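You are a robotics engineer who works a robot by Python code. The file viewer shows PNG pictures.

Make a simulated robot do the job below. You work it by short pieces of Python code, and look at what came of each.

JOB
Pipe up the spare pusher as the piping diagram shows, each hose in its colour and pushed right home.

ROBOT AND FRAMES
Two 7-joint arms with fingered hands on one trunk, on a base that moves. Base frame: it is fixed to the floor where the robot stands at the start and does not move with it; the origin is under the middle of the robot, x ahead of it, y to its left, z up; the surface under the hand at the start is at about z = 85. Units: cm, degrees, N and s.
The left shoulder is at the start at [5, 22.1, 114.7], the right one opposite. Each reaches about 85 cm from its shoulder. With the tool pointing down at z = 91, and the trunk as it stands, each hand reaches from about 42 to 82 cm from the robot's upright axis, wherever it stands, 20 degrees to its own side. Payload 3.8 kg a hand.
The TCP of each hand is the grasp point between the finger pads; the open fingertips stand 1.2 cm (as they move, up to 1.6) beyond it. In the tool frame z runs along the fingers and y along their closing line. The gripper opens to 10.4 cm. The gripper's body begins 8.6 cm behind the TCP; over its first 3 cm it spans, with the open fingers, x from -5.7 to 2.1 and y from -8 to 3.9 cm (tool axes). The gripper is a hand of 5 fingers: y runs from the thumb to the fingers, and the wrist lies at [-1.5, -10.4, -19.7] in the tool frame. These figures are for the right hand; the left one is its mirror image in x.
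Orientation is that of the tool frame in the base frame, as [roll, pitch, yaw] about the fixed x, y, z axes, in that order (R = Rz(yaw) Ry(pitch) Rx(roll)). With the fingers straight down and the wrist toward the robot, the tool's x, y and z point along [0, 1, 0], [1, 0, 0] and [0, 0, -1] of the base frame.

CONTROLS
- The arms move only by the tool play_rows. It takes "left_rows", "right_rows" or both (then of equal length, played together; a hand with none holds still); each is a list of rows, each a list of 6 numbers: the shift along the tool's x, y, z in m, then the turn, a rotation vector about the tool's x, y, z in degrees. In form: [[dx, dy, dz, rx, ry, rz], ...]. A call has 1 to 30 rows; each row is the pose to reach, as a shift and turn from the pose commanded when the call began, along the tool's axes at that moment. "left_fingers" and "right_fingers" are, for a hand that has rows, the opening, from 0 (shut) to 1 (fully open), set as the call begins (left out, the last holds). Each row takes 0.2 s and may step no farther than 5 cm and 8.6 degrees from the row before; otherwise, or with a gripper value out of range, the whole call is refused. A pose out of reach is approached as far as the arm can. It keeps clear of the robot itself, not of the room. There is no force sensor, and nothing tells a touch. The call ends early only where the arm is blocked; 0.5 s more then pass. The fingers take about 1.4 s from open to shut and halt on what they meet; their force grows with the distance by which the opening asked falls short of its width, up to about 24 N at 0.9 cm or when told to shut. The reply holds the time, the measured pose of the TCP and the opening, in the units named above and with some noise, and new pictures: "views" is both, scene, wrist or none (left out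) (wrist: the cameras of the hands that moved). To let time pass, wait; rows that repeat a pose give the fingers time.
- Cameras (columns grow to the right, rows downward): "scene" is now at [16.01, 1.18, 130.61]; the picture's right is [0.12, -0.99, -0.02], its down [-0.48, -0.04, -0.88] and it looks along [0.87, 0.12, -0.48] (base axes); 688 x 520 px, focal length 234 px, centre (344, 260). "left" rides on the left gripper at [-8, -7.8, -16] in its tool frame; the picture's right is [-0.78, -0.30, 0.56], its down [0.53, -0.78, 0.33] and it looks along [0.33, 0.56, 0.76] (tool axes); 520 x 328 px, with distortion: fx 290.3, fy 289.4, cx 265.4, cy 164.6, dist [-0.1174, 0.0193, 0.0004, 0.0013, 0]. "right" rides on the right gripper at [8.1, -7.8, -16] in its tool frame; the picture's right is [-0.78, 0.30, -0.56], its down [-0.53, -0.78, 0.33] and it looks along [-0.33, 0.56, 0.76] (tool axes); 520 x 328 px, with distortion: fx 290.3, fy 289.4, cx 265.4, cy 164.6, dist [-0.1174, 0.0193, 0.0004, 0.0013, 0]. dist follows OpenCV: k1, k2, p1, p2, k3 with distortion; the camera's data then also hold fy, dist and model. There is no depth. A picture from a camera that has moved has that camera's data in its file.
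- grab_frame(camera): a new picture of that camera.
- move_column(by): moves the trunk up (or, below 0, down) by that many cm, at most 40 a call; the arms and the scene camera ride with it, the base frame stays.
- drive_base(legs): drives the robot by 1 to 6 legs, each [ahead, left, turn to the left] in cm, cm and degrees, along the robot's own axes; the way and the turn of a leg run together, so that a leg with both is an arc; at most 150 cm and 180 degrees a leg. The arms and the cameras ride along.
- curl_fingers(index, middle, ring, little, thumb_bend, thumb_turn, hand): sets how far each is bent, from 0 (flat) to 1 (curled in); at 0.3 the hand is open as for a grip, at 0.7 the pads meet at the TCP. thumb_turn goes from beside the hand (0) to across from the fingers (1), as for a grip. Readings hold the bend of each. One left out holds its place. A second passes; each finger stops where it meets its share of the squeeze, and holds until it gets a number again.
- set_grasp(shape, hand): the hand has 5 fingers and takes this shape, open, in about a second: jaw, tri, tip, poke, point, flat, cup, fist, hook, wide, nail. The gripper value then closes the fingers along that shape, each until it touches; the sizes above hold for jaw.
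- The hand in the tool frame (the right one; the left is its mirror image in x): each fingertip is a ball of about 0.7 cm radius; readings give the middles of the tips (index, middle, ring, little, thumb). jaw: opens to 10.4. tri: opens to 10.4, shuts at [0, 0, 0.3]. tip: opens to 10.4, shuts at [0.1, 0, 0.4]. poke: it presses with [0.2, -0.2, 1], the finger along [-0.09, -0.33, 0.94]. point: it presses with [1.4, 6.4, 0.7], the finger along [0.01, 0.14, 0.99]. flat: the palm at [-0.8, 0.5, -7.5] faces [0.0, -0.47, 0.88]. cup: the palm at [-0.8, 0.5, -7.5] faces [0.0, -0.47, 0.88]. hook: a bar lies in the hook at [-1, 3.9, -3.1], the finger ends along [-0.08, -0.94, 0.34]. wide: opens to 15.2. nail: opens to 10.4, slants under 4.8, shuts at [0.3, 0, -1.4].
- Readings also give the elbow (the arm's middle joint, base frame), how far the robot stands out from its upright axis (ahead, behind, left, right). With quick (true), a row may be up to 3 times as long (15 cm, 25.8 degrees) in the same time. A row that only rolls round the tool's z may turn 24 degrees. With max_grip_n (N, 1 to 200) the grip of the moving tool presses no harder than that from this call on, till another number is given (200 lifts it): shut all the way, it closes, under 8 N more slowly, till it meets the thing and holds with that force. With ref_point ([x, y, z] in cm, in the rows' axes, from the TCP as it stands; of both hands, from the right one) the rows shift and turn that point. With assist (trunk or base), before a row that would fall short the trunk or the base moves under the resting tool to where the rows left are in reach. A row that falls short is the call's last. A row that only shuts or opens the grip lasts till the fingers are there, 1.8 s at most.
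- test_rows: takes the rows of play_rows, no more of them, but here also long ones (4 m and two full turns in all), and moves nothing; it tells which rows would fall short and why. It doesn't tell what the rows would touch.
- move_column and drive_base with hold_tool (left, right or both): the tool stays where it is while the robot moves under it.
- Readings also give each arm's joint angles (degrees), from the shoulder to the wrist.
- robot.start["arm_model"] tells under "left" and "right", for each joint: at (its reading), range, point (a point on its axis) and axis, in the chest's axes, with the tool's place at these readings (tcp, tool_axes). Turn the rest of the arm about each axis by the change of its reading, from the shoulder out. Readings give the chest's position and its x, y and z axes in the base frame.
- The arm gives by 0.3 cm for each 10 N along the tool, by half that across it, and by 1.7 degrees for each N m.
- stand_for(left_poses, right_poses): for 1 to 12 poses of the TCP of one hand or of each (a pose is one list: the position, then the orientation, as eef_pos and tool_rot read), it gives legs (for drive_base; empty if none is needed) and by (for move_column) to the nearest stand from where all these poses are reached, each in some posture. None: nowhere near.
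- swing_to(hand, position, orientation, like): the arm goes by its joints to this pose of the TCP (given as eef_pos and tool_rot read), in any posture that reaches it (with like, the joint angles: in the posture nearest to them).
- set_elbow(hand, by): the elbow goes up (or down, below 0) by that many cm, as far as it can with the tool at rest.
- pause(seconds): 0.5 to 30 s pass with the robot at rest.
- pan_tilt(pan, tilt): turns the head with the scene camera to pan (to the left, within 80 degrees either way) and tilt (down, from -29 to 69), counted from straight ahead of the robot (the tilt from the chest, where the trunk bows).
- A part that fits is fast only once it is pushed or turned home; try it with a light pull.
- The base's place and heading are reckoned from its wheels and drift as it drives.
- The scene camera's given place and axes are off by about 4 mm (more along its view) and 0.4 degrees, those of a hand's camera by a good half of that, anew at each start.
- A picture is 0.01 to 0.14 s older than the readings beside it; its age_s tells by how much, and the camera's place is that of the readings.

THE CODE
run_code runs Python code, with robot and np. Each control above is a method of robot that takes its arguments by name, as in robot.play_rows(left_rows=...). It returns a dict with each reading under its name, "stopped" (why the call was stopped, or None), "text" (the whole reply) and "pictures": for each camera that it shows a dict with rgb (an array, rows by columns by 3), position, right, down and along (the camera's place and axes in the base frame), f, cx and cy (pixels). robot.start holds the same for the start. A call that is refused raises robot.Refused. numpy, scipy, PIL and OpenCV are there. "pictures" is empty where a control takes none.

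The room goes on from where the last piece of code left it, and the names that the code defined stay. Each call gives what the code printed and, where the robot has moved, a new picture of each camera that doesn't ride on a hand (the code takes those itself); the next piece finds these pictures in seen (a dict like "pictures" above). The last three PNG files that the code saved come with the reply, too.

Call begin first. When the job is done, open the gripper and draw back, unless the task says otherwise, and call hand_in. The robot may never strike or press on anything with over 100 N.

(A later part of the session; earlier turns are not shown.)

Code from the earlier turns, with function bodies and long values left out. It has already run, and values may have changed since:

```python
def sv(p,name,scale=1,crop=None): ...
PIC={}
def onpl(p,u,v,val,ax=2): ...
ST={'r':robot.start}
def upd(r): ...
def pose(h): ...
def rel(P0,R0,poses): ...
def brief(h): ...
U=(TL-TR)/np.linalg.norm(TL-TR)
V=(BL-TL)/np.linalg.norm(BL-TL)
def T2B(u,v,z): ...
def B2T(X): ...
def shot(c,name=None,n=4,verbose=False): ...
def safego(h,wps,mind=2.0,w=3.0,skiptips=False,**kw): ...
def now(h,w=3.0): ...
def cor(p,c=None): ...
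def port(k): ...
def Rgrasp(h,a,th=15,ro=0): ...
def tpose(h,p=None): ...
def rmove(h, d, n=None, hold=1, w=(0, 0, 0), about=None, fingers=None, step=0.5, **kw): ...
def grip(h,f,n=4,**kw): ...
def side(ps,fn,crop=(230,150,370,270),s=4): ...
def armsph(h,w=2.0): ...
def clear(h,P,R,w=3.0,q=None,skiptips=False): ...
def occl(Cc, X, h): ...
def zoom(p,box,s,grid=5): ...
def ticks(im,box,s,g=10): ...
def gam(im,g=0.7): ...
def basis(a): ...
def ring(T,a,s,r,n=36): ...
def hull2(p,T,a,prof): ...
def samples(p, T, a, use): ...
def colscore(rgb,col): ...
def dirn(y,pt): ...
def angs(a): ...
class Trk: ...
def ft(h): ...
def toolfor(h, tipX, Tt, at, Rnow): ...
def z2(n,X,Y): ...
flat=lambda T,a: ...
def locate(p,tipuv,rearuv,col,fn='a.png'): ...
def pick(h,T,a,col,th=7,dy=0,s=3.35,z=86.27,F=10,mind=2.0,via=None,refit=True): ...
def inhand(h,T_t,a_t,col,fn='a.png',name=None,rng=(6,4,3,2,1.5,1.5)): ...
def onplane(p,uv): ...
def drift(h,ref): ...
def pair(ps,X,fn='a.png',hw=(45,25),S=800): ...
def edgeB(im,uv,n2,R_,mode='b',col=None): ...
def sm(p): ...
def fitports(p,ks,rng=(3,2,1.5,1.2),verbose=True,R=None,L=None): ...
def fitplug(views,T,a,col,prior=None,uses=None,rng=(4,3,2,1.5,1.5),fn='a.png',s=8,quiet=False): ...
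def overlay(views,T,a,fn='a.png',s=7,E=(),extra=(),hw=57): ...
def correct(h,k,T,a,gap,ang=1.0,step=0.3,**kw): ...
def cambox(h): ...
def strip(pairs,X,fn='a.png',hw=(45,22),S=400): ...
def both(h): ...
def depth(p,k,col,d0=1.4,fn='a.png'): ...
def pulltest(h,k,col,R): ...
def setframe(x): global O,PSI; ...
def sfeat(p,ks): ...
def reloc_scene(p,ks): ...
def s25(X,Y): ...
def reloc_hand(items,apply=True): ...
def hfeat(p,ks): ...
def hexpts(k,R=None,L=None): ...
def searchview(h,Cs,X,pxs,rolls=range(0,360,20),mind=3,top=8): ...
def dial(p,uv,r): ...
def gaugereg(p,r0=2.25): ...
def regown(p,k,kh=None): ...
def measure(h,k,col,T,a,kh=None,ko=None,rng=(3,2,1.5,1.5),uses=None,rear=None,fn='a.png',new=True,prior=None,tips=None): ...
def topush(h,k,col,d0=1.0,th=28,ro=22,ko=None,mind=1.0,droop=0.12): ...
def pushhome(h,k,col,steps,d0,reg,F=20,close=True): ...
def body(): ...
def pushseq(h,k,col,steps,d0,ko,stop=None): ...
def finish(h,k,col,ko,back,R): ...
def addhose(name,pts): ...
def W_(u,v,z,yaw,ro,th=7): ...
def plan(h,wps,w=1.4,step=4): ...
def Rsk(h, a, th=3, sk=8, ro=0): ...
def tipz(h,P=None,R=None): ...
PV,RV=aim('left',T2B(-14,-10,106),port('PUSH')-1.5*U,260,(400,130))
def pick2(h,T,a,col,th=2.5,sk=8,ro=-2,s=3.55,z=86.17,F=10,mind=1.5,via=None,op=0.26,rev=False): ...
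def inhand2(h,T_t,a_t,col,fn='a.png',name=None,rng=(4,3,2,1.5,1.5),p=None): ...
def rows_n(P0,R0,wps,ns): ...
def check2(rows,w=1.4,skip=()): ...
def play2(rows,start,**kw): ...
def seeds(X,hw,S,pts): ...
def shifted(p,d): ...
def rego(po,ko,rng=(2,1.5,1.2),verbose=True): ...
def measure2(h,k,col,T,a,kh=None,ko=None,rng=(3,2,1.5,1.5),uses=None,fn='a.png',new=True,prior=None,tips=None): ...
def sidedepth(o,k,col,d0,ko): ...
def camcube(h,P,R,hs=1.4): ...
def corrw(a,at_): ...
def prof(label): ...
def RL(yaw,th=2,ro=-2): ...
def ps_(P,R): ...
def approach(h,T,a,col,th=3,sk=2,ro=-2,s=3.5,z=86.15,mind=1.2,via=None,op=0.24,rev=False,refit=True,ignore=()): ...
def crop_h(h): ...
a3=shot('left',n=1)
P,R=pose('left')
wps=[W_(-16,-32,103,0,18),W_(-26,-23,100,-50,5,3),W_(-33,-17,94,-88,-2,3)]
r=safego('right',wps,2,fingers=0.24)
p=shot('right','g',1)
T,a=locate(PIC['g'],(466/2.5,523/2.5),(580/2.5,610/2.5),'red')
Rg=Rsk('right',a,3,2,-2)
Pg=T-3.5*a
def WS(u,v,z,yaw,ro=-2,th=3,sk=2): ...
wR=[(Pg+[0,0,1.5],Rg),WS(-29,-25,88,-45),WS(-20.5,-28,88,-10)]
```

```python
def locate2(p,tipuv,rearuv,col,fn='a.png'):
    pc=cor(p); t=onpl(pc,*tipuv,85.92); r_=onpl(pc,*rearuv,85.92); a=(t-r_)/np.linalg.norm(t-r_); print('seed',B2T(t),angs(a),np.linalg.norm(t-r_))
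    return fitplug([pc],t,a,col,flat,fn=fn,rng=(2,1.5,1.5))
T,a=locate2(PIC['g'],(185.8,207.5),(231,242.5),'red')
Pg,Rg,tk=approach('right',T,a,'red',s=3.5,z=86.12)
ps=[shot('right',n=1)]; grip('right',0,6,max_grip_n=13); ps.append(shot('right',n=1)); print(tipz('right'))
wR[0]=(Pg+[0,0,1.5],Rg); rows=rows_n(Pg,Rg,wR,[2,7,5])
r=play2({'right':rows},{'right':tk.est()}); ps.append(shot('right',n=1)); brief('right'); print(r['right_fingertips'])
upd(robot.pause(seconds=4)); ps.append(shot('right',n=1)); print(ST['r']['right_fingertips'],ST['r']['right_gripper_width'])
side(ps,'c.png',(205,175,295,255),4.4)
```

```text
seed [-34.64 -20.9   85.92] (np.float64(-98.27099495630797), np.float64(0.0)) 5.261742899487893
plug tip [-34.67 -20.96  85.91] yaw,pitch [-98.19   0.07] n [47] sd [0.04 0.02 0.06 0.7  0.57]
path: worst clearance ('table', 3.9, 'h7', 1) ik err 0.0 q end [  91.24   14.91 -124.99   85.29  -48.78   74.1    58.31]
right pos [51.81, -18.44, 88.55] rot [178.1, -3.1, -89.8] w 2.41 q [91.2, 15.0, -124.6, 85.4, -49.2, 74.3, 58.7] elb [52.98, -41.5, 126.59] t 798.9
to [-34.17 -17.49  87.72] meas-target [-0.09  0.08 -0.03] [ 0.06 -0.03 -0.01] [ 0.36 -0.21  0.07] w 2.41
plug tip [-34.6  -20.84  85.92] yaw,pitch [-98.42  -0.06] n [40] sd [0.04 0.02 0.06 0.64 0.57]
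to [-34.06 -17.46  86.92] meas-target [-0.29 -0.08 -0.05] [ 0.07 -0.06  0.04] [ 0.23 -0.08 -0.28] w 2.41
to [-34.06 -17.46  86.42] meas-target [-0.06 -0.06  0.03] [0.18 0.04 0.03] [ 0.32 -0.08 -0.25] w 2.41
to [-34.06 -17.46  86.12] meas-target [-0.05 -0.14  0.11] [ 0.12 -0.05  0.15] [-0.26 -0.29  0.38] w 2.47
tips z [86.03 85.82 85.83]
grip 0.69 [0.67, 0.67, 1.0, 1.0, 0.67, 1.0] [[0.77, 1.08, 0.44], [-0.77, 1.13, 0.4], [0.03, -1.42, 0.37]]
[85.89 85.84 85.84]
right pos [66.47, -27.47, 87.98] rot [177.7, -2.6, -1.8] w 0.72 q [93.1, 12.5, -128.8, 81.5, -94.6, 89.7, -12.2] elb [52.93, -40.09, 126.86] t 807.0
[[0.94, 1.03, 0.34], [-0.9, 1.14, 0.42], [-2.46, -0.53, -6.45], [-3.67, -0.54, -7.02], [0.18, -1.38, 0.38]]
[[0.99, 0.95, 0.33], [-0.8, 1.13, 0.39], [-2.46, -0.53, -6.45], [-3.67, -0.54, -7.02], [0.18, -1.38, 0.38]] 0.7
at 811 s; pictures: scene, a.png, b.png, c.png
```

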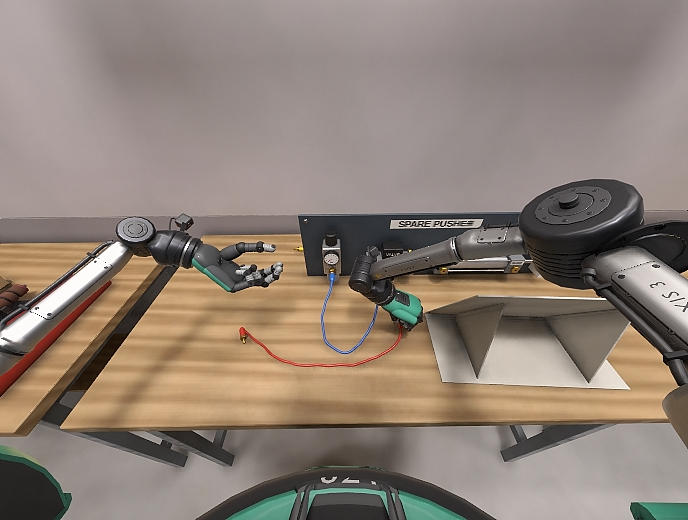

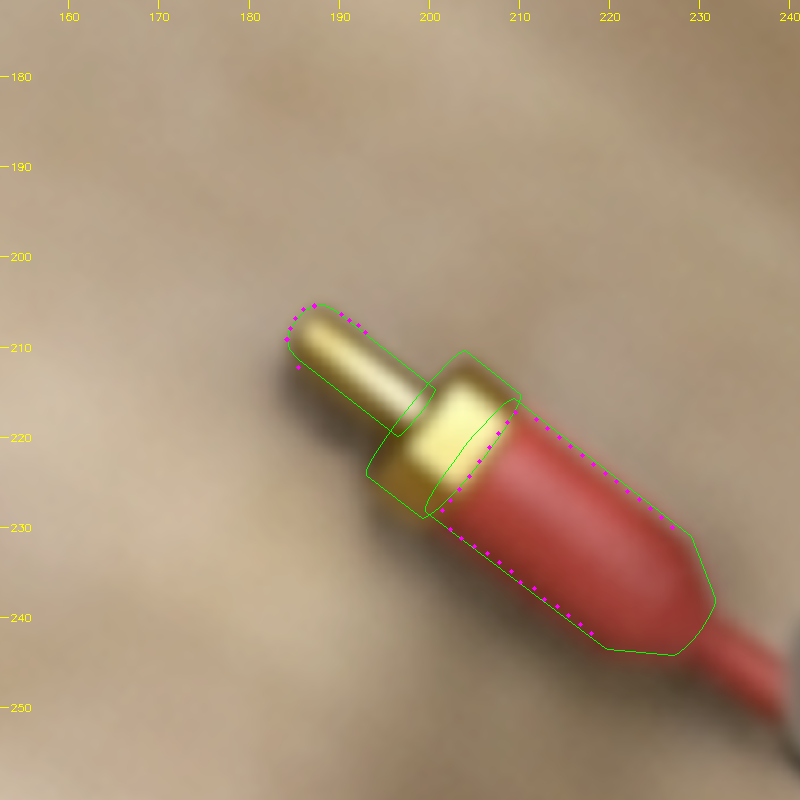

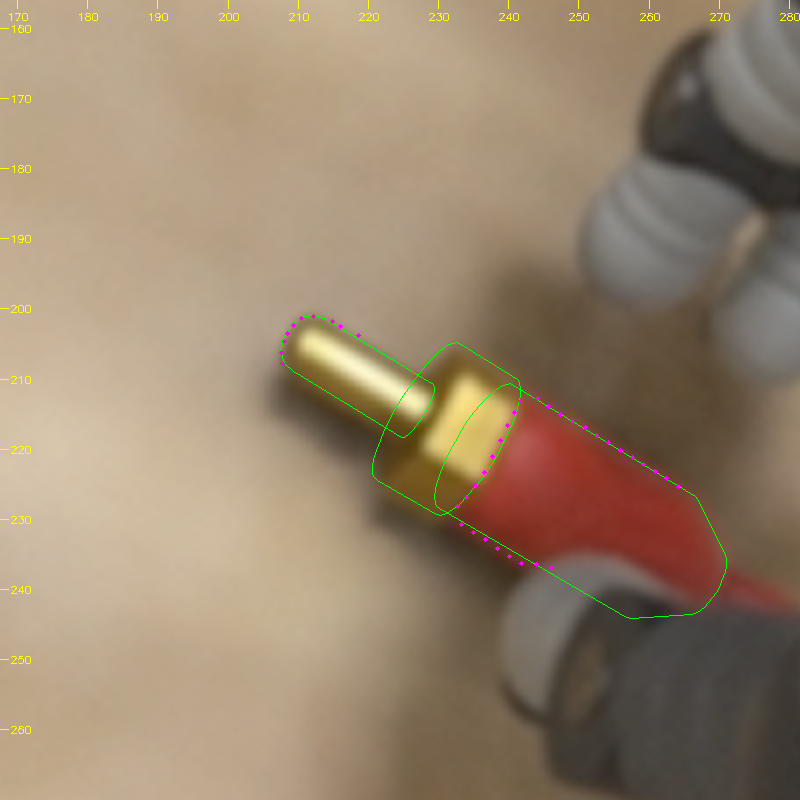

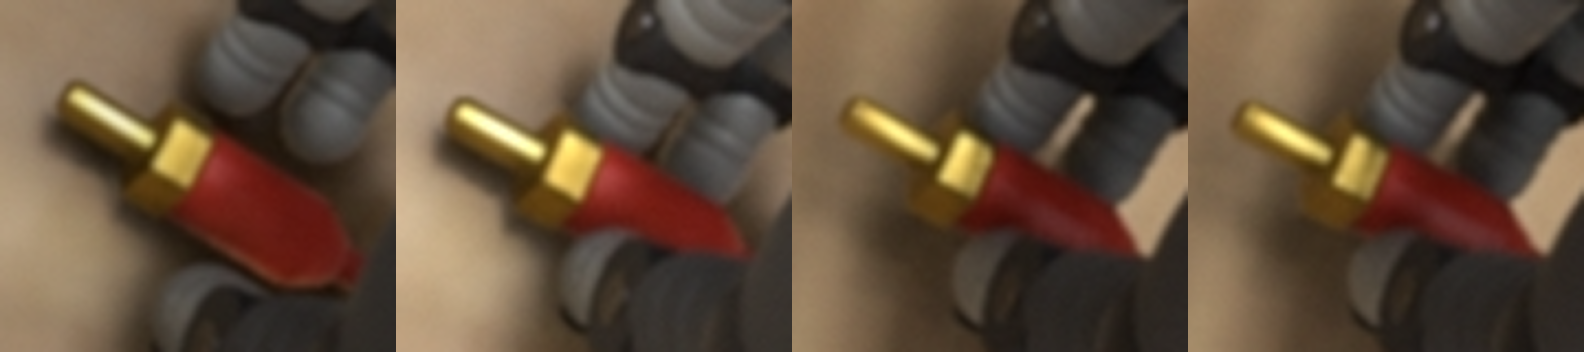

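```python
rmove('right',[0,0,-1.7],step=0.5); grip('right',0.24,5); rmove('right',[0,0,4],step=1)
r=safego('left',[(PV+[0,0,9]+V*26,RV)],3); assert r
upd(robot.pause(seconds=0.5)); p=shot('right','g',1); sv(p,'a.png',2.5)
```

```text
rmove right asked [ 0.   0.  -1.7] got [-0.04 -0.2  -1.7 ] rot [-0.05  0.03 -0.08] at [-20.5  -28.2   86.28] w 0.7
grip 2.42 [0.6, 0.61, 0.95, 0.96, 0.61, 1.0] [[0.86, 1.96, 0.42], [-0.84, 1.83, 0.42], [0.03, -2.25, 0.31]]
rmove right asked [0. 0. 4.] got [-0.02 -0.05  3.92] rot [-0.1   0.1   0.01] at [-20.56 -28.12  90.36] w 2.36
path: worst clearance ('arm', 7.2, '1-21', 1) ik err 0.0 q end [ 25.65  53.16 -23.98 107.13 108.82 -69.07 131.44]
left pos [64.27, -1.66, 110.31] rot [-83.3, -9.3, -163.7] w 3.15 q [25.4, 53.0, -24.0, 107.1, 108.8, -68.6, 131.3] elb [27.83, 29.12, 112.63] t 816.5
at 817 s; pictures: scene, a.png
```

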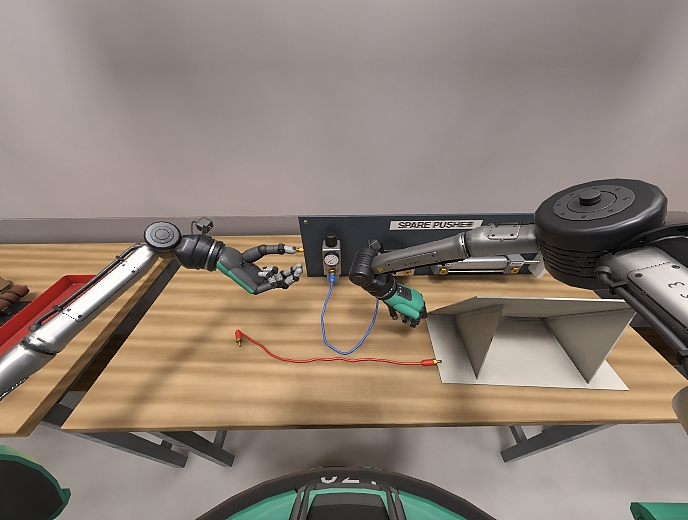

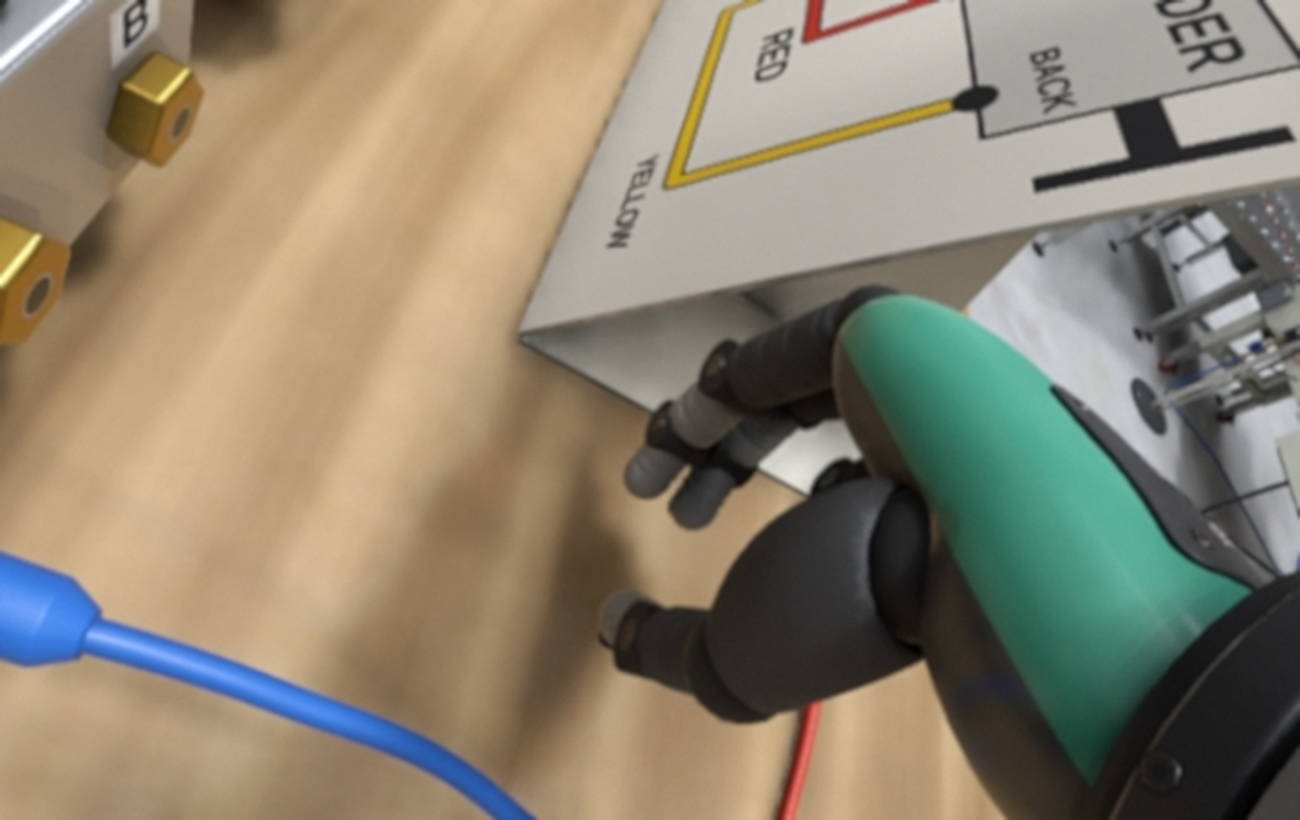

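```python
s=cor(dict(shot('scene',n=2),cam='scene')); sv(s,'c.png',5,(220,300,470,400))
for px in [(441,362),(421,362),(400,361),(380,360),(360,360),(239,333)]: print(px,B2T(onpl(s,*px,85.6)))
r=safego('left',[(PV+[0,0,9]+V*36,RV)],3); assert r
wps=[W_(-22,-25,96,-25,0,3),W_(-30,-20,94,-88,-2,3)]
plan('right',wps+[W_(-30,-20,86.3,-90,-2,2),W_(-32,-8,86.3,-90,-2,2)],step=7)
r=safego('right',wps,2,fingers=0.16); assert r
upd(robot.pause(seconds=0.5)); p=shot('right','g',1); sv(p,'a.png',2.5)
```

```text
(441, 362) [-30.81 -36.18  85.6 ]
(421, 362) [-30.71 -31.24  85.6 ]
(400, 361) [-30.36 -26.11  85.6 ]
(380, 360) [-30.01 -21.18  85.6 ]
(360, 360) [-29.91 -16.21  85.6 ]
(239, 333) [-21.8   16.32  85.6 ]
path: worst clearance ('arm', 9.7, '1-21', 0) ik err 0.0 q end [ 18.56  61.03 -14.01  99.15 119.42 -77.14 118.99]
left pos [63.15, 8.63, 110.29] rot [-83.9, -9.2, -163.9] w 3.15 q [18.8, 61.2, -14.2, 98.9, 119.4, -77.3, 118.8] elb [24.64, 31.22, 115.24] t 818.3
[-21. -27.  93.] [  95.   15. -121.   84.  -91.   98.   -6.] [-35. -40. 128.] 0.0 {'stand': (4.6, 'h5')}
[-22. -25.  96.] [  96.   15. -117.   84.  -85.  102.    1.] [-35. -40. 129.] 0.0 {}
[-24. -24.  96.] [  94.   14. -116.   81.  -79.  103.   11.] [-35. -40. 128.] 0.0 {}
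[-25. -23.  95.] [  92.   14. -114.   79.  -73.  103.   22.] [-35. -40. 127.] 0.0 {}
[-27. -22.  95.] [  91.   15. -113.   79.  -68.  101.   33.] [-35. -40. 127.] 0.0 {}
[-28. -21.  94.] [  89.   17. -112.   80.  -63.   97.   44.] [-36. -41. 126.] 0.0 {}
[-30. -20.  94.] [  88.   20. -111.   82.  -59.   92.   55.] [-36. -42. 126.] 0.0 {}
[-30. -20.  90.] [  84.   19. -112.   78.  -61.   89.   53.] [-36. -42. 124.] 0.0 {'stand': (3.6, 'fa3'), 'blue': (4.7, 'h2'), 'table': (3.8, 'h1')}
[-30. -20.  86.] [  80.   17. -113.   73.  -62.   86.   50.] [-36. -41. 121.] 0.0 {'stand': (1.4, 'fa3'), 'blue': (2.6, 'h7'), 'table': (-0.0, 'h1')}
[-31. -14.  86.] [  78.    8. -112.   69.  -61.   86.   54.] [-36. -36. 121.] 0.0 {'stand': (2.8, 'fa1'), 'blue': (1.0, 'h7'), 'table': (-0.0, 'h1')}
[-32.  -8.  86.] [  76.   -2. -111.   61.  -60.   86.   56.] [-36. -31. 120.] 0.0 {'stand': (3.3, 'fa0'), 'blue': (3.2, 'h7'), 'table': (-0.0, 'h1')}
path: worst clearance ('stand', 3.7, 'h5', 0) ik err 0.01 q end [  87.95   20.29 -110.33   82.27  -59.2    92.34   54.89]
right pos [56.07, -20.4, 93.89] rot [178.1, -3.1, -81.8] w 1.6 q [86.5, 20.7, -108.5, 82.4, -60.8, 93.2, 55.8] elb [52.55, -43.73, 124.8] t 821.5
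at 822 s; pictures: scene, c.png, a.png
```

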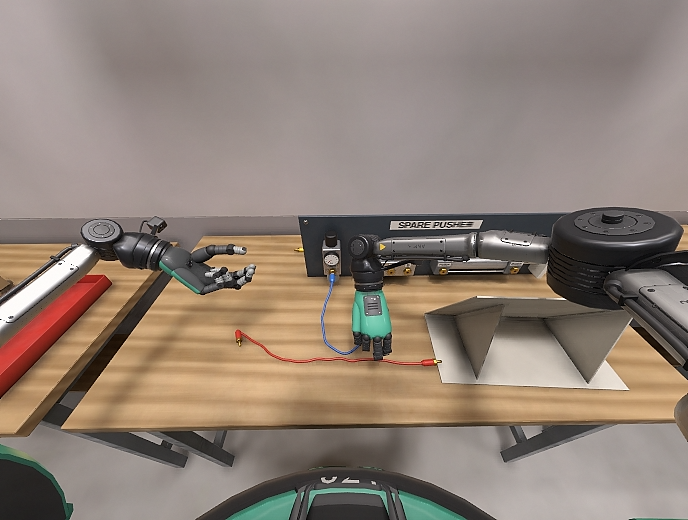

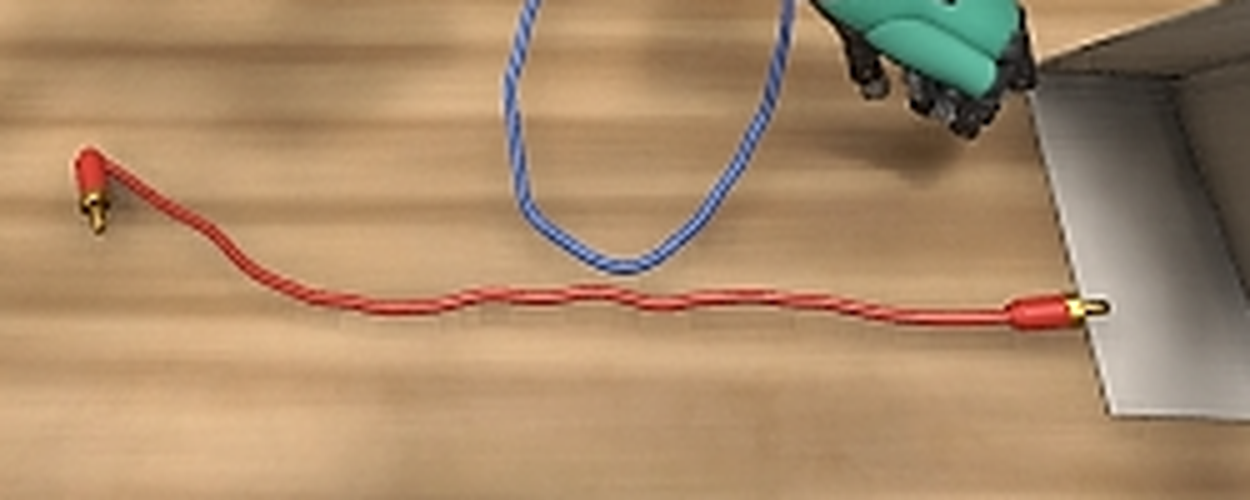

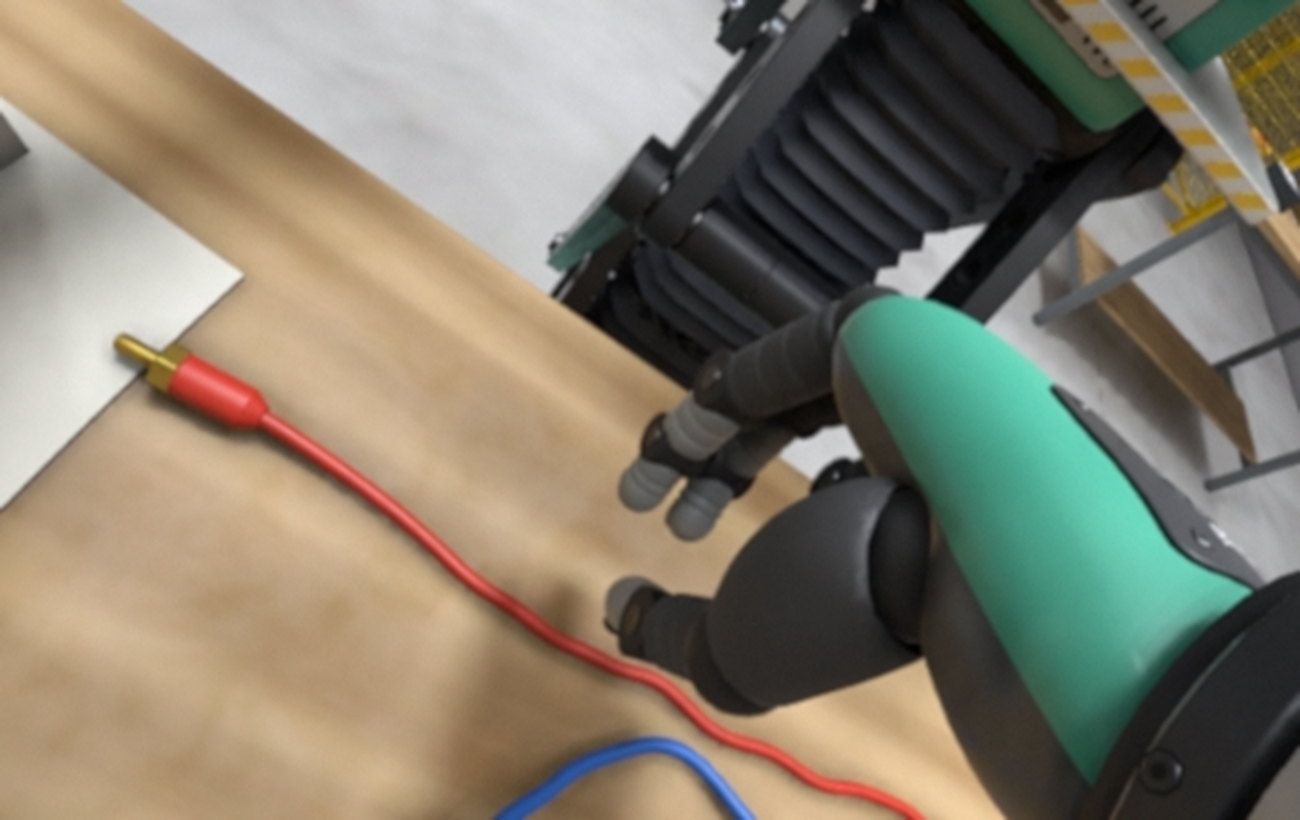

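```python
pc=cor(PIC['g']); X=onpl(pc,545/2.5,630/2.5,85.5); print(B2T(X))
upd(robot.set_elbow(hand='right',by=4)); brief('right')
Pn=X.copy(); Pn[2]=86.4; Rn=Rgrasp('right',dirn(-92,0),2,-2)
r=safego('right',[(Pn+[0,0,2.2],Rn)],1.2,skiptips=True,step=2); assert r
tk=Trk('right')
for dz in(0.6,0): tk.to(Pn+[0,0,dz],Rn)
now('right',1.5); grip('right',0.0,6,max_grip_n=3)
tk.to(T2B(-32.3,-14,86.4),Rn,step=0.6); tk.to(T2B(-32.8,-7.5,86.4),Rn,step=0.6)
grip('right',0.2,4); tk.by([0,0,4],step=1)
r=safego('right',[W_(-33,-17,93,-88,-2,3)],2,fingers=0.24); assert r
upd(robot.pause(seconds=0.5)); p=shot('right','g',1); sv(p,'a.png',2.5)
```

```text
[-29.59 -19.26  85.5 ]
right pos [56.1, -20.44, 93.87] rot [177.9, -3.0, -81.5] w 1.6 q [95.5, 16.6, -121.6, 82.1, -50.0, 86.0, 50.5] elb [52.81, -41.79, 129.02] t 823.0
path: worst clearance ('blue', 3.0, 'h7', 1) ik err 0.0 q end [  88.64   13.75 -122.74   74.27  -50.61   82.05   48.86]
right pos [56.43, -19.87, 88.66] rot [178.2, -2.0, -85.8] w 1.6 q [88.7, 14.3, -122.4, 75.2, -51.2, 81.8, 49.4] elb [52.78, -40.69, 125.37] t 824.0
to [-29.59 -19.26  87.  ] meas-target [0.06 0.1  0.02] [ 0.05  0.02 -0.13] [ 0.07  0.26 -0.  ] w 1.6
to [-29.59 -19.26  86.4 ] meas-target [-0.09  0.   -0.04] [0.04 0.06 0.11] [ 0.1  -0.18  0.05] w 1.6
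  now [-29.55 -19.19  86.51] {'panel': (12.7, 'h21'), 'reg': (9.0, 'h21'), 'valve': (9.9, 'h21'), 'cyl': (18.9, 'h22'), 'stand': (3.6, 'fa3'), 'blue': (2.0, 'h7'), 'table': (0.2, 'h1'), 'wall': (35.7, 'h21'), 'arm': (18.6, '21-1')}
grip 0.0 [0.71, 0.71, 0.98, 0.99, 0.7, 1.0] [[0.75, 0.05, 0.4], [-0.83, 0.16, 0.45], [0.01, -0.49, 0.35]]
to [-32.3 -14.   86.4] meas-target [0.13 0.05 0.08] [ 0.2  -0.09  0.11] [-0.02 -0.36  0.04] w 0.0
to [-32.8  -7.5  86.4] meas-target [-0.02 -0.03  0.15] [-0.03 -0.17  0.13] [-0.15 -0.29 -0.01] w 0.0
grip 2.15 [0.62, 0.62, 0.95, 0.96, 0.62, 1.0] [[0.86, 1.72, 0.38], [-0.94, 1.85, 0.4], [0.0, -1.93, 0.27]]
to [-32.8   -7.52  90.43] meas-target [ 0.1   0.13 -0.08] [ 0.08  0.16 -0.04] [-0.07  0.2   0.05] w 2.16
path: worst clearance ('table', 4.7, 'h2', 0) ik err 0.01 q end [  89.2    16.45 -114.23   85.35  -56.27   86.35   58.4 ]
right pos [52.72, -17.95, 93.08] rot [178.4, -2.7, -81.6] w 2.46 q [89.2, 17.0, -113.9, 86.3, -56.9, 86.1, 58.7] elb [52.75, -41.7, 126.35] t 837.0
at 837 s; pictures: scene, a.png
```

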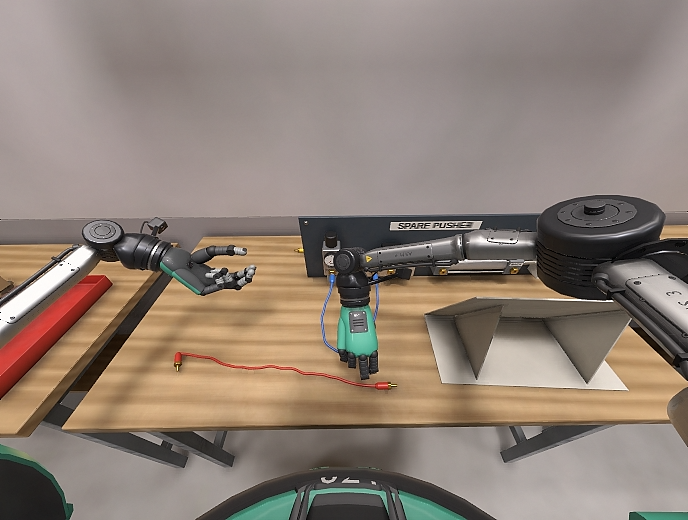

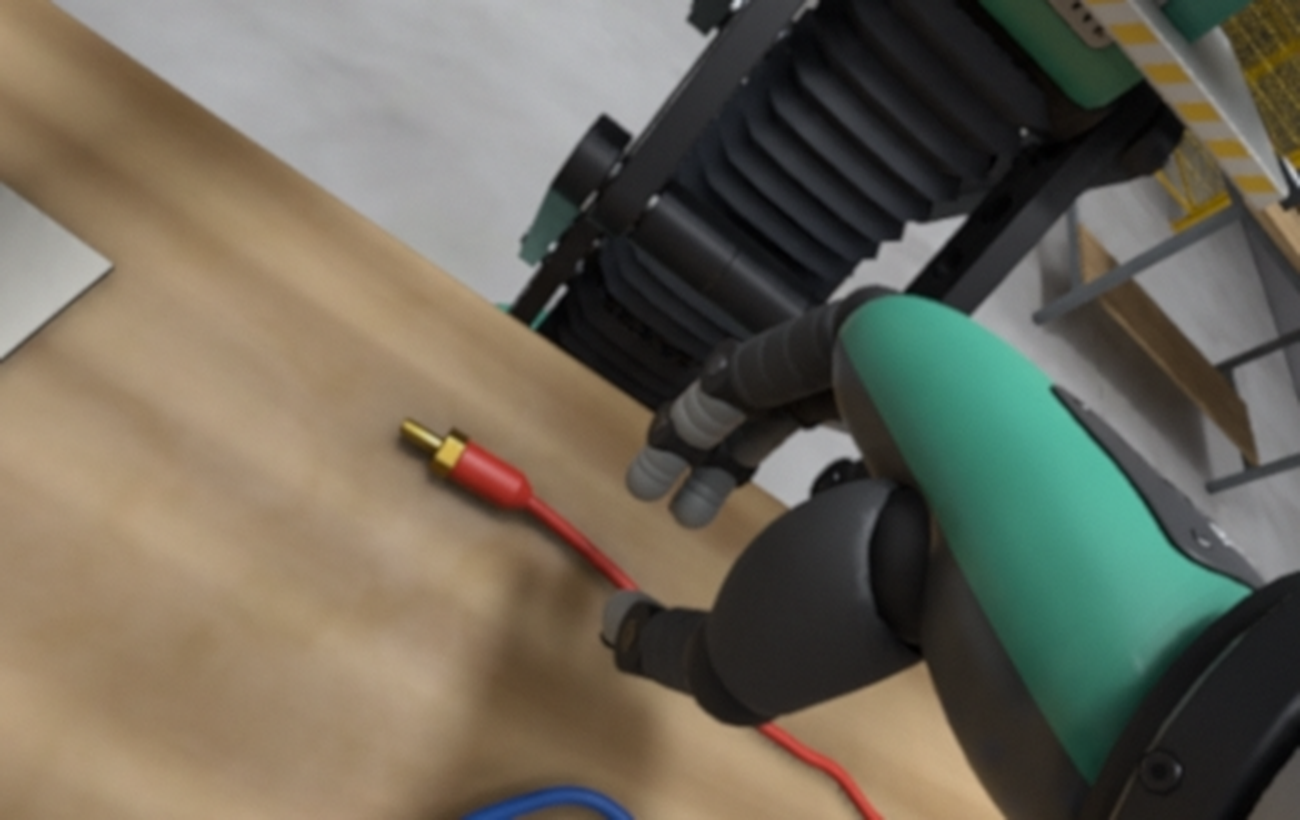

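```python
T,a=locate2(PIC['g'],(402/2.5,427/2.5),(531/2.5,496/2.5),'red')
upd(robot.set_elbow(hand='right',by=3)); brief('right')
Rg=Rsk('right',a,3,2,-2); Pg=T-3.5*a; Pg[2]=86.12
Rf=Rsk('right',dirn(3,0),3,2,24); Tt0=np.array([3.55,-0.05,0.45]); Pf=port('PUSH')-1.25*U+0.0*V-Rf@Tt0
def mk(Pg,Rg):
    wR=[(Pg+[0,0,1.5],Rg),WS(-29,-25.5,88.5,-45),WS(-18.5,-28.5,90.5,-10,3),WS(-13,-33,92.3,0,13),(Pf-3.0*V-0.3*U+[0,0,0.2],Rf),(Pf,Rf)]
    Lp=pose('left')
    rows={'right':rows_n(Pg,Rg,wR,[1,6,5,2,4,2]),'left':rows_n(*Lp,[Lp,(PV+[0,0,8]+V*24,RV),(PV+[0,0,5]+V*12,RV),(PV,RV),(PV,RV)],[6,5,4,4,1])}
    return rows
rows=mk(Pg,Rg); check2(rows)
```

```text
seed [-35.72 -24.26  85.92] (np.float64(-86.13329193108278), np.float64(0.0)) 5.085887361963507
plug tip [-35.89 -24.41  85.91] yaw,pitch [-89.06   0.07] n [51] sd [0.04 0.02 0.06 0.64 0.57]
right pos [52.74, -17.93, 93.07] rot [178.4, -2.9, -81.5] w 2.46 q [95.4, 13.4, -122.6, 85.9, -49.0, 81.0, 54.8] elb [52.84, -40.36, 129.32] t 838.4
0 ('r', [-35.9, -20.9, 87.6], np.float64(0.0), {'table': (1.3, 'h1')}) ('l', [-19.9, 8.1, 110.4], np.float64(0.0), {}) arm 19.1
1 ('r', [-34.8, -21.7, 87.8], np.float64(0.0), {'table': (1.4, 'h1')}) ('l', [-19.9, 8.1, 110.4], np.float64(0.0), {}) arm 18.4
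2 ('r', [-33.6, -22.4, 87.9], np.float64(0.0), {'table': (1.6, 'h1')}) ('l', [-19.9, 8.1, 110.4], np.float64(0.0), {}) arm 17.8
3 ('r', [-32.5, -23.2, 88.1], np.float64(0.0), {'table': (1.7, 'h1')}) ('l', [-19.9, 8.1, 110.4], np.float64(0.0), {}) arm 17.3
4 ('r', [-31.3, -24.0, 88.2], np.float64(0.0), {'table': (1.9, 'h1')}) ('l', [-19.9, 8.1, 110.4], np.float64(0.0), {}) arm 16.9
5 ('r', [-30.2, -24.7, 88.4], np.float64(0.0), {'table': (2.0, 'h1')}) ('l', [-19.9, 8.1, 110.4], np.float64(0.0), {}) arm 16.7
6 ('r', [-29.0, -25.5, 88.5], np.float64(0.0), {'table': (2.2, 'h1')}) ('l', [-19.9, 5.7, 110.2], np.float64(0.0), {}) arm 14.2
7 ('r', [-26.9, -26.1, 88.9], np.float64(0.0), {'table': (2.5, 'h1')}) ('l', [-19.9, 3.3, 110.0], np.float64(0.0), {}) arm 12.0
8 ('r', [-24.8, -26.7, 89.3], np.float64(0.0), {'table': (2.9, 'h1')}) ('l', [-19.9, 0.8, 109.8], np.float64(0.0), {}) arm 10.0
9 ('r', [-22.7, -27.3, 89.7], np.float64(0.0), {}) ('l', [-19.9, -1.6, 109.6], np.float64(0.0), {}) arm 8.2
10 ('r', [-20.6, -27.9, 90.1], np.float64(0.0), {'stand': (2.9, 'h5')}) ('l', [-19.9, -4.0, 109.4], np.float64(0.0), {}) arm 6.7
11 ('r', [-18.5, -28.5, 90.5], np.float64(0.0), {'stand': (2.6, 'h6')}) ('l', [-19.9, -7.0, 108.6], np.float64(0.0), {}) arm 5.0
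12 ('r', [-15.8, -30.8, 91.4], np.float64(0.0), {'stand': (1.1, 'h13')}) ('l', [-19.9, -10.0, 107.9], np.float64(0.0), {}) arm 6.8
13 ('r', [-13.0, -33.0, 92.3], np.float64(0.0), {'panel': (2.8, 'h22')}) ('l', [-19.9, -13.0, 107.1], np.float64(0.0), {}) arm 9.0
14 ('r', [-12.5, -36.4, 92.4], np.float64(0.0), {'panel': (2.5, 'h22')}) ('l', [-19.9, -16.0, 106.4], np.float64(0.0), {}) arm 10.8
15 ('r', [-12.0, -39.7, 92.6], np.float64(0.0), {'panel': (2.1, 'h22')}) ('l', [-19.9, -19.0, 105.1], np.float64(0.0), {}) arm 12.8
16 ('r', [-11.5, -43.1, 92.7], np.float64(0.0), {'panel': (1.8, 'h22')}) ('l', [-19.9, -22.0, 103.9], np.float64(0.0), {}) arm 14.8
17 ('r', [-11.0, -46.4, 92.9], np.float64(0.0), {'panel': (1.5, 'h22')}) ('l', [-19.9, -25.0, 102.6], np.float64(0.0), {}) arm 16.9
18 ('r', [-10.8, -44.9, 92.8], np.float64(0.0), {'panel': (1.4, 'h22')}) ('l', [-19.9, -28.0, 101.4], np.float64(0.0), {}) arm 13.9
19 ('r', [-10.7, -43.4, 92.7], np.float64(0.0), {'panel': (1.2, 'h22')}) ('l', [-19.9, -28.0, 101.4], np.float64(0.0), {}) arm 12.7
{'right': array([ 102.4 ,   38.69, -133.66,   74.22,  -84.58,   60.43,  -60.29]), 'left': array([ 35.37,  18.38, -50.67,  92.04,  76.15, -52.78, 145.2 ])}
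at 838 s; pictures: scene, a.png
```

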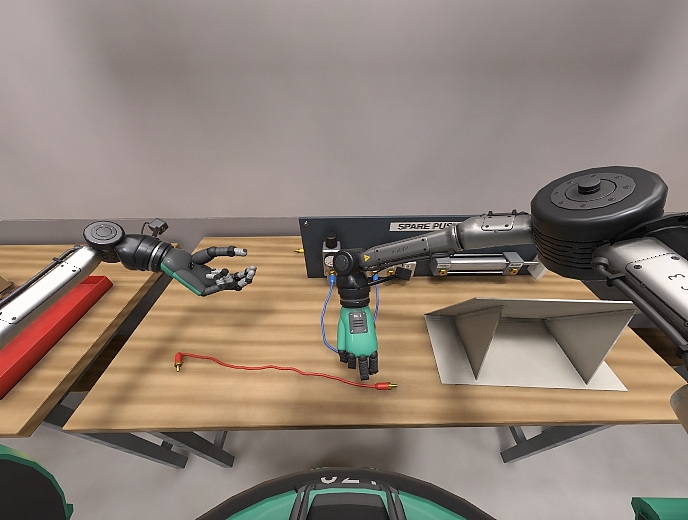

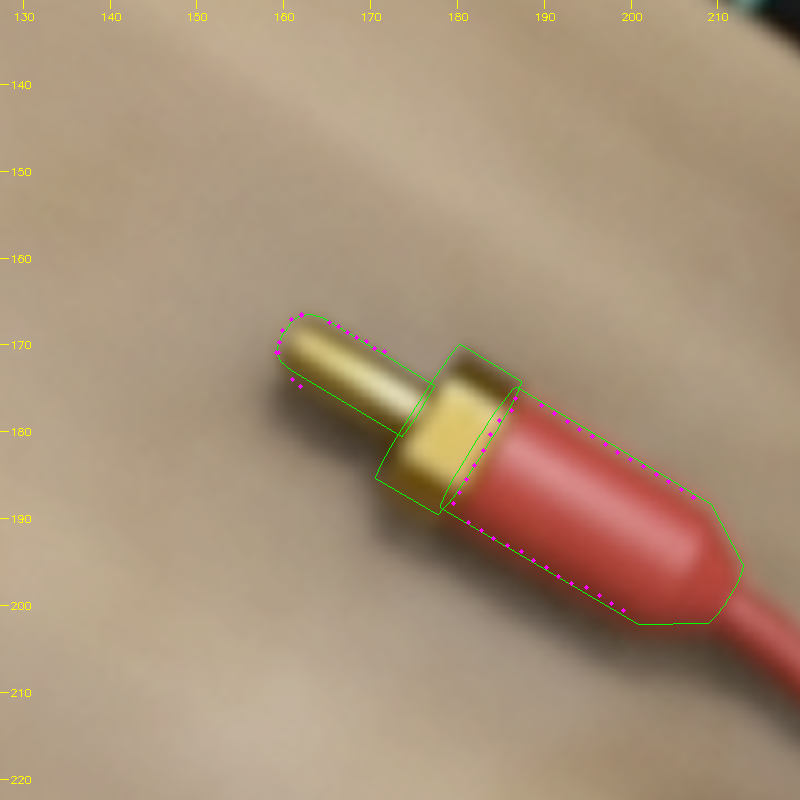

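```python
def mk(Pg,Rg):
    wR=[(Pg+[0,0,1.5],Rg),WS(-29,-25.5,88.5,-45),WS(-17.5,-27.8,90.8,-10,3),WS(-12.8,-31.8,92.3,0,13),(Pf-3.0*V-0.7*U+[0,0,0.2],Rf),(Pf,Rf)]
    Lp=tpose('left')
    rows={'right':rows_n(Pg,Rg,wR,[1,6,5,2,4,2]),'left':rows_n(*Lp,[Lp,(PV+[0,0,8]+V*24,RV),(PV+[0,0,5]+V*12,RV),(PV,RV),(PV,RV)],[6,5,4,4,1])}
    return rows,Lp
Pg,Rg,tk=approach('right',T,a,'red',s=3.5,z=86.1)
rows,Lp=mk(Pg,Rg); st={'right':tk.est(),'left':Lp}
args={h+'_rows':rel(*st[h],rows[h]) for h in rows}
assert all(np.linalg.norm(np.diff(np.r_[[[0]*6],v],axis=0)[:,:3],axis=1).max()<0.05 and np.linalg.norm(np.diff(np.r_[[[0]*6],v],axis=0)[:,3:],axis=1).max()<9.5 for v in map(np.array,args.values()))
a0=shot('right',n=1); grip('right',0,6,max_grip_n=14); a1=shot('right',n=1)
r=upd(robot.play_rows(**args)); shot('right','gh',1); shot('left','go',1)
brief('right'); brief('left'); print(r['right_fingertips'],r['stopped'])
side([a0,a1,PIC['gh']],'c.png',(190,160,300,270),4.5)
strip([(PIC['gh'],PIC['go'])],port('PUSH')-2*U,'a.png',hw=(50,30),S=700)
```

```text
path: worst clearance ('table', 3.9, 'h7', 2) ik err 0.0 q end [  92.63   18.06 -127.24   91.57  -53.49   75.34   53.37]
right pos [50.27, -22.11, 88.54] rot [177.9, -2.9, -81.0] w 2.46 q [92.5, 18.6, -127.0, 91.8, -53.8, 75.3, 53.5] elb [52.82, -42.91, 127.35] t 839.4
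to [-35.94 -20.92  87.7 ] meas-target [ 0.    0.02 -0.04] [ 0.01 -0.03 -0.02] [-0.35  0.06  0.24] w 2.46
plug tip [-35.78 -24.58  85.93] yaw,pitch [-89.95  -0.07] n [42] sd [0.04 0.02 0.06 0.61 0.57]
to [-35.85 -21.04  86.9 ] meas-target [ 0.11  0.07 -0.01] [ 0.2   0.1  -0.04] [-0.08  0.11  0.04] w 2.46
to [-35.85 -21.04  86.4 ] meas-target [-0.06  0.04  0.01] [-0.01  0.08 -0.05] [0.05 0.13 0.15] w 2.46
to [-35.85 -21.04  86.1 ] meas-target [-0.07  0.01  0.11] [-0.02  0.05  0.24] [-0.03 -0.03  0.1 ] w 2.46
tips z [85.92 85.85 85.87]
grip 1.03 [0.67, 0.67, 1.0, 1.0, 0.65, 1.0] [[0.77, 1.03, 0.48], [-0.94, 1.05, 0.37], [-0.05, -1.34, 0.3]]
right pos [77.93, -41.69, 92.54] rot [-156.4, -3.4, 9.7] w 0.88 q [96.7, 42.6, -122.1, 74.5, -92.6, 66.6, -59.9] elb [48.38, -54.27, 128.63] t 849.0
left pos [66.84, -27.21, 101.85] rot [-83.4, -9.4, -164.2] w 3.15 q [36.3, 19.3, -51.3, 93.5, 76.6, -52.6, 146.6] elb [36.95, 14.61, 106.05] t 849.0
[[0.77, 1.03, 0.48], [-0.94, 1.05, 0.37], [-2.53, -0.35, -6.5], [-3.69, -0.56, -7.16], [-0.05, -1.34, 0.3]] None
at 849 s; pictures: scene, b.png, c.png, a.png
```

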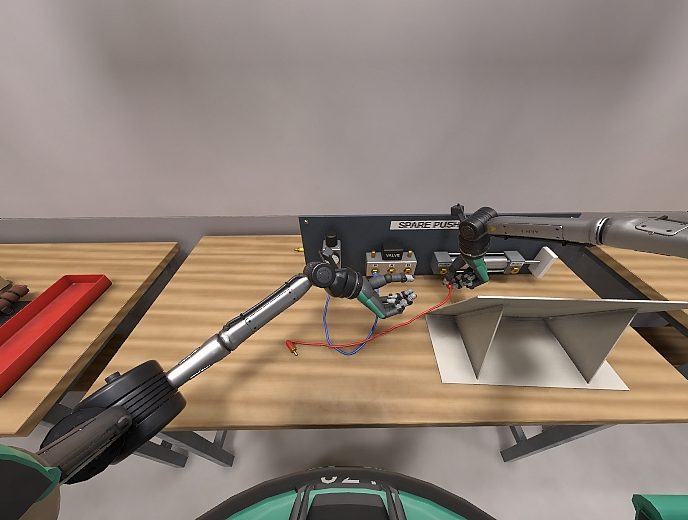

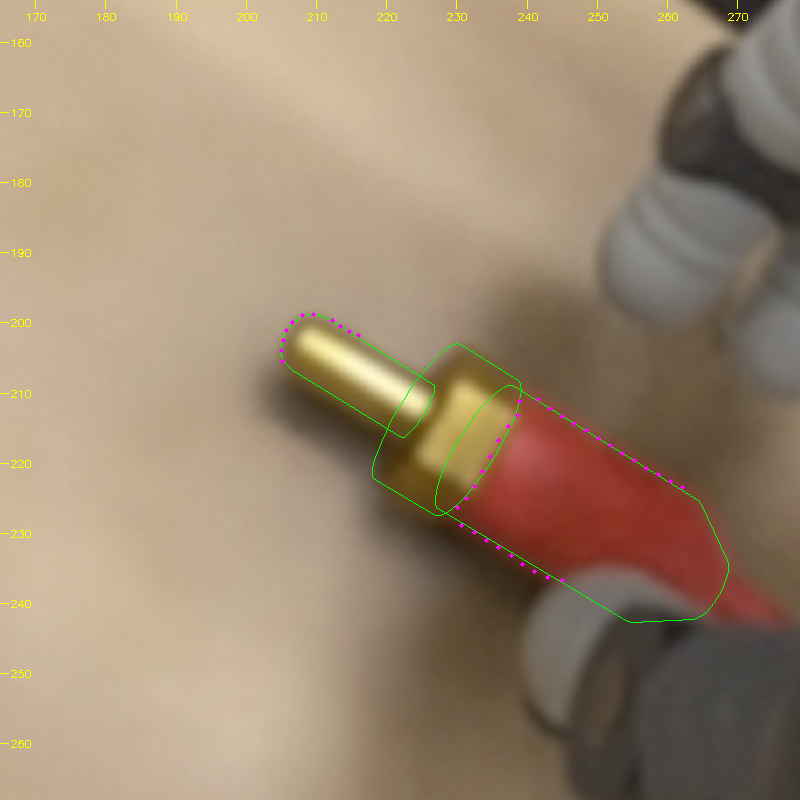

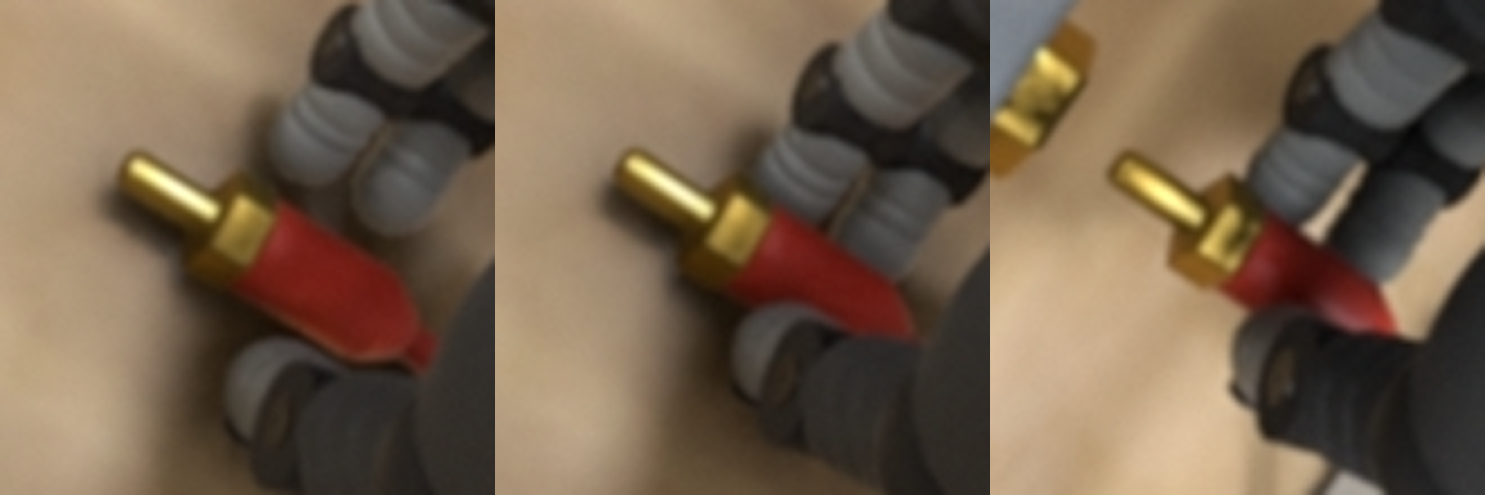

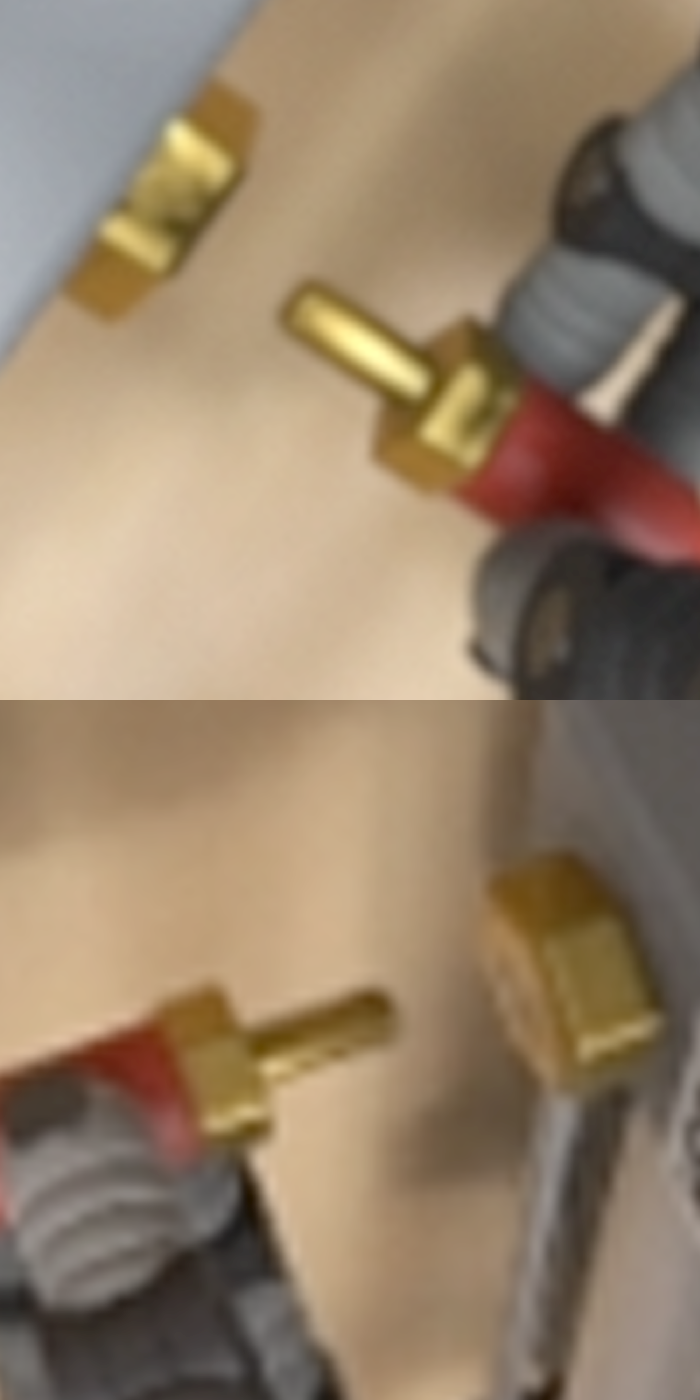

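```python
tips=seeds(port('PUSH')-2*U,(50,30),700,[(292,302),(392,312)])
SH=np.array([-2.3,0.9])
T,a,qh,qo=measure2('right','PUSH','red',None,dirn(1,0),new=False,tips=tips,rng=(2,1.5,1.5))
print(qo['cx']-PIC['go']['cx'],qo['cy']-PIC['go']['cy'])
```

```text
port offset px [ 3.67 -0.49] grow 0.22 n 49 mad 0.18
port offset px [ 0.34 -0.04] grow -0.25 n 38 mad 0.15
tri res [0.05 0.05]
plug tip [ -7.   -42.9   92.27] yaw,pitch [-0.1   1.57] n [52, 49] sd [0.02 0.01 0.03 0.36 0.74]
==> tip rel port (u,v,z) [-1.12  0.06 -0.23] yaw,pitch [-0.1  1.6]
-1.9562105989741667 0.8564795131079848
at 849 s; pictures: a.png
```

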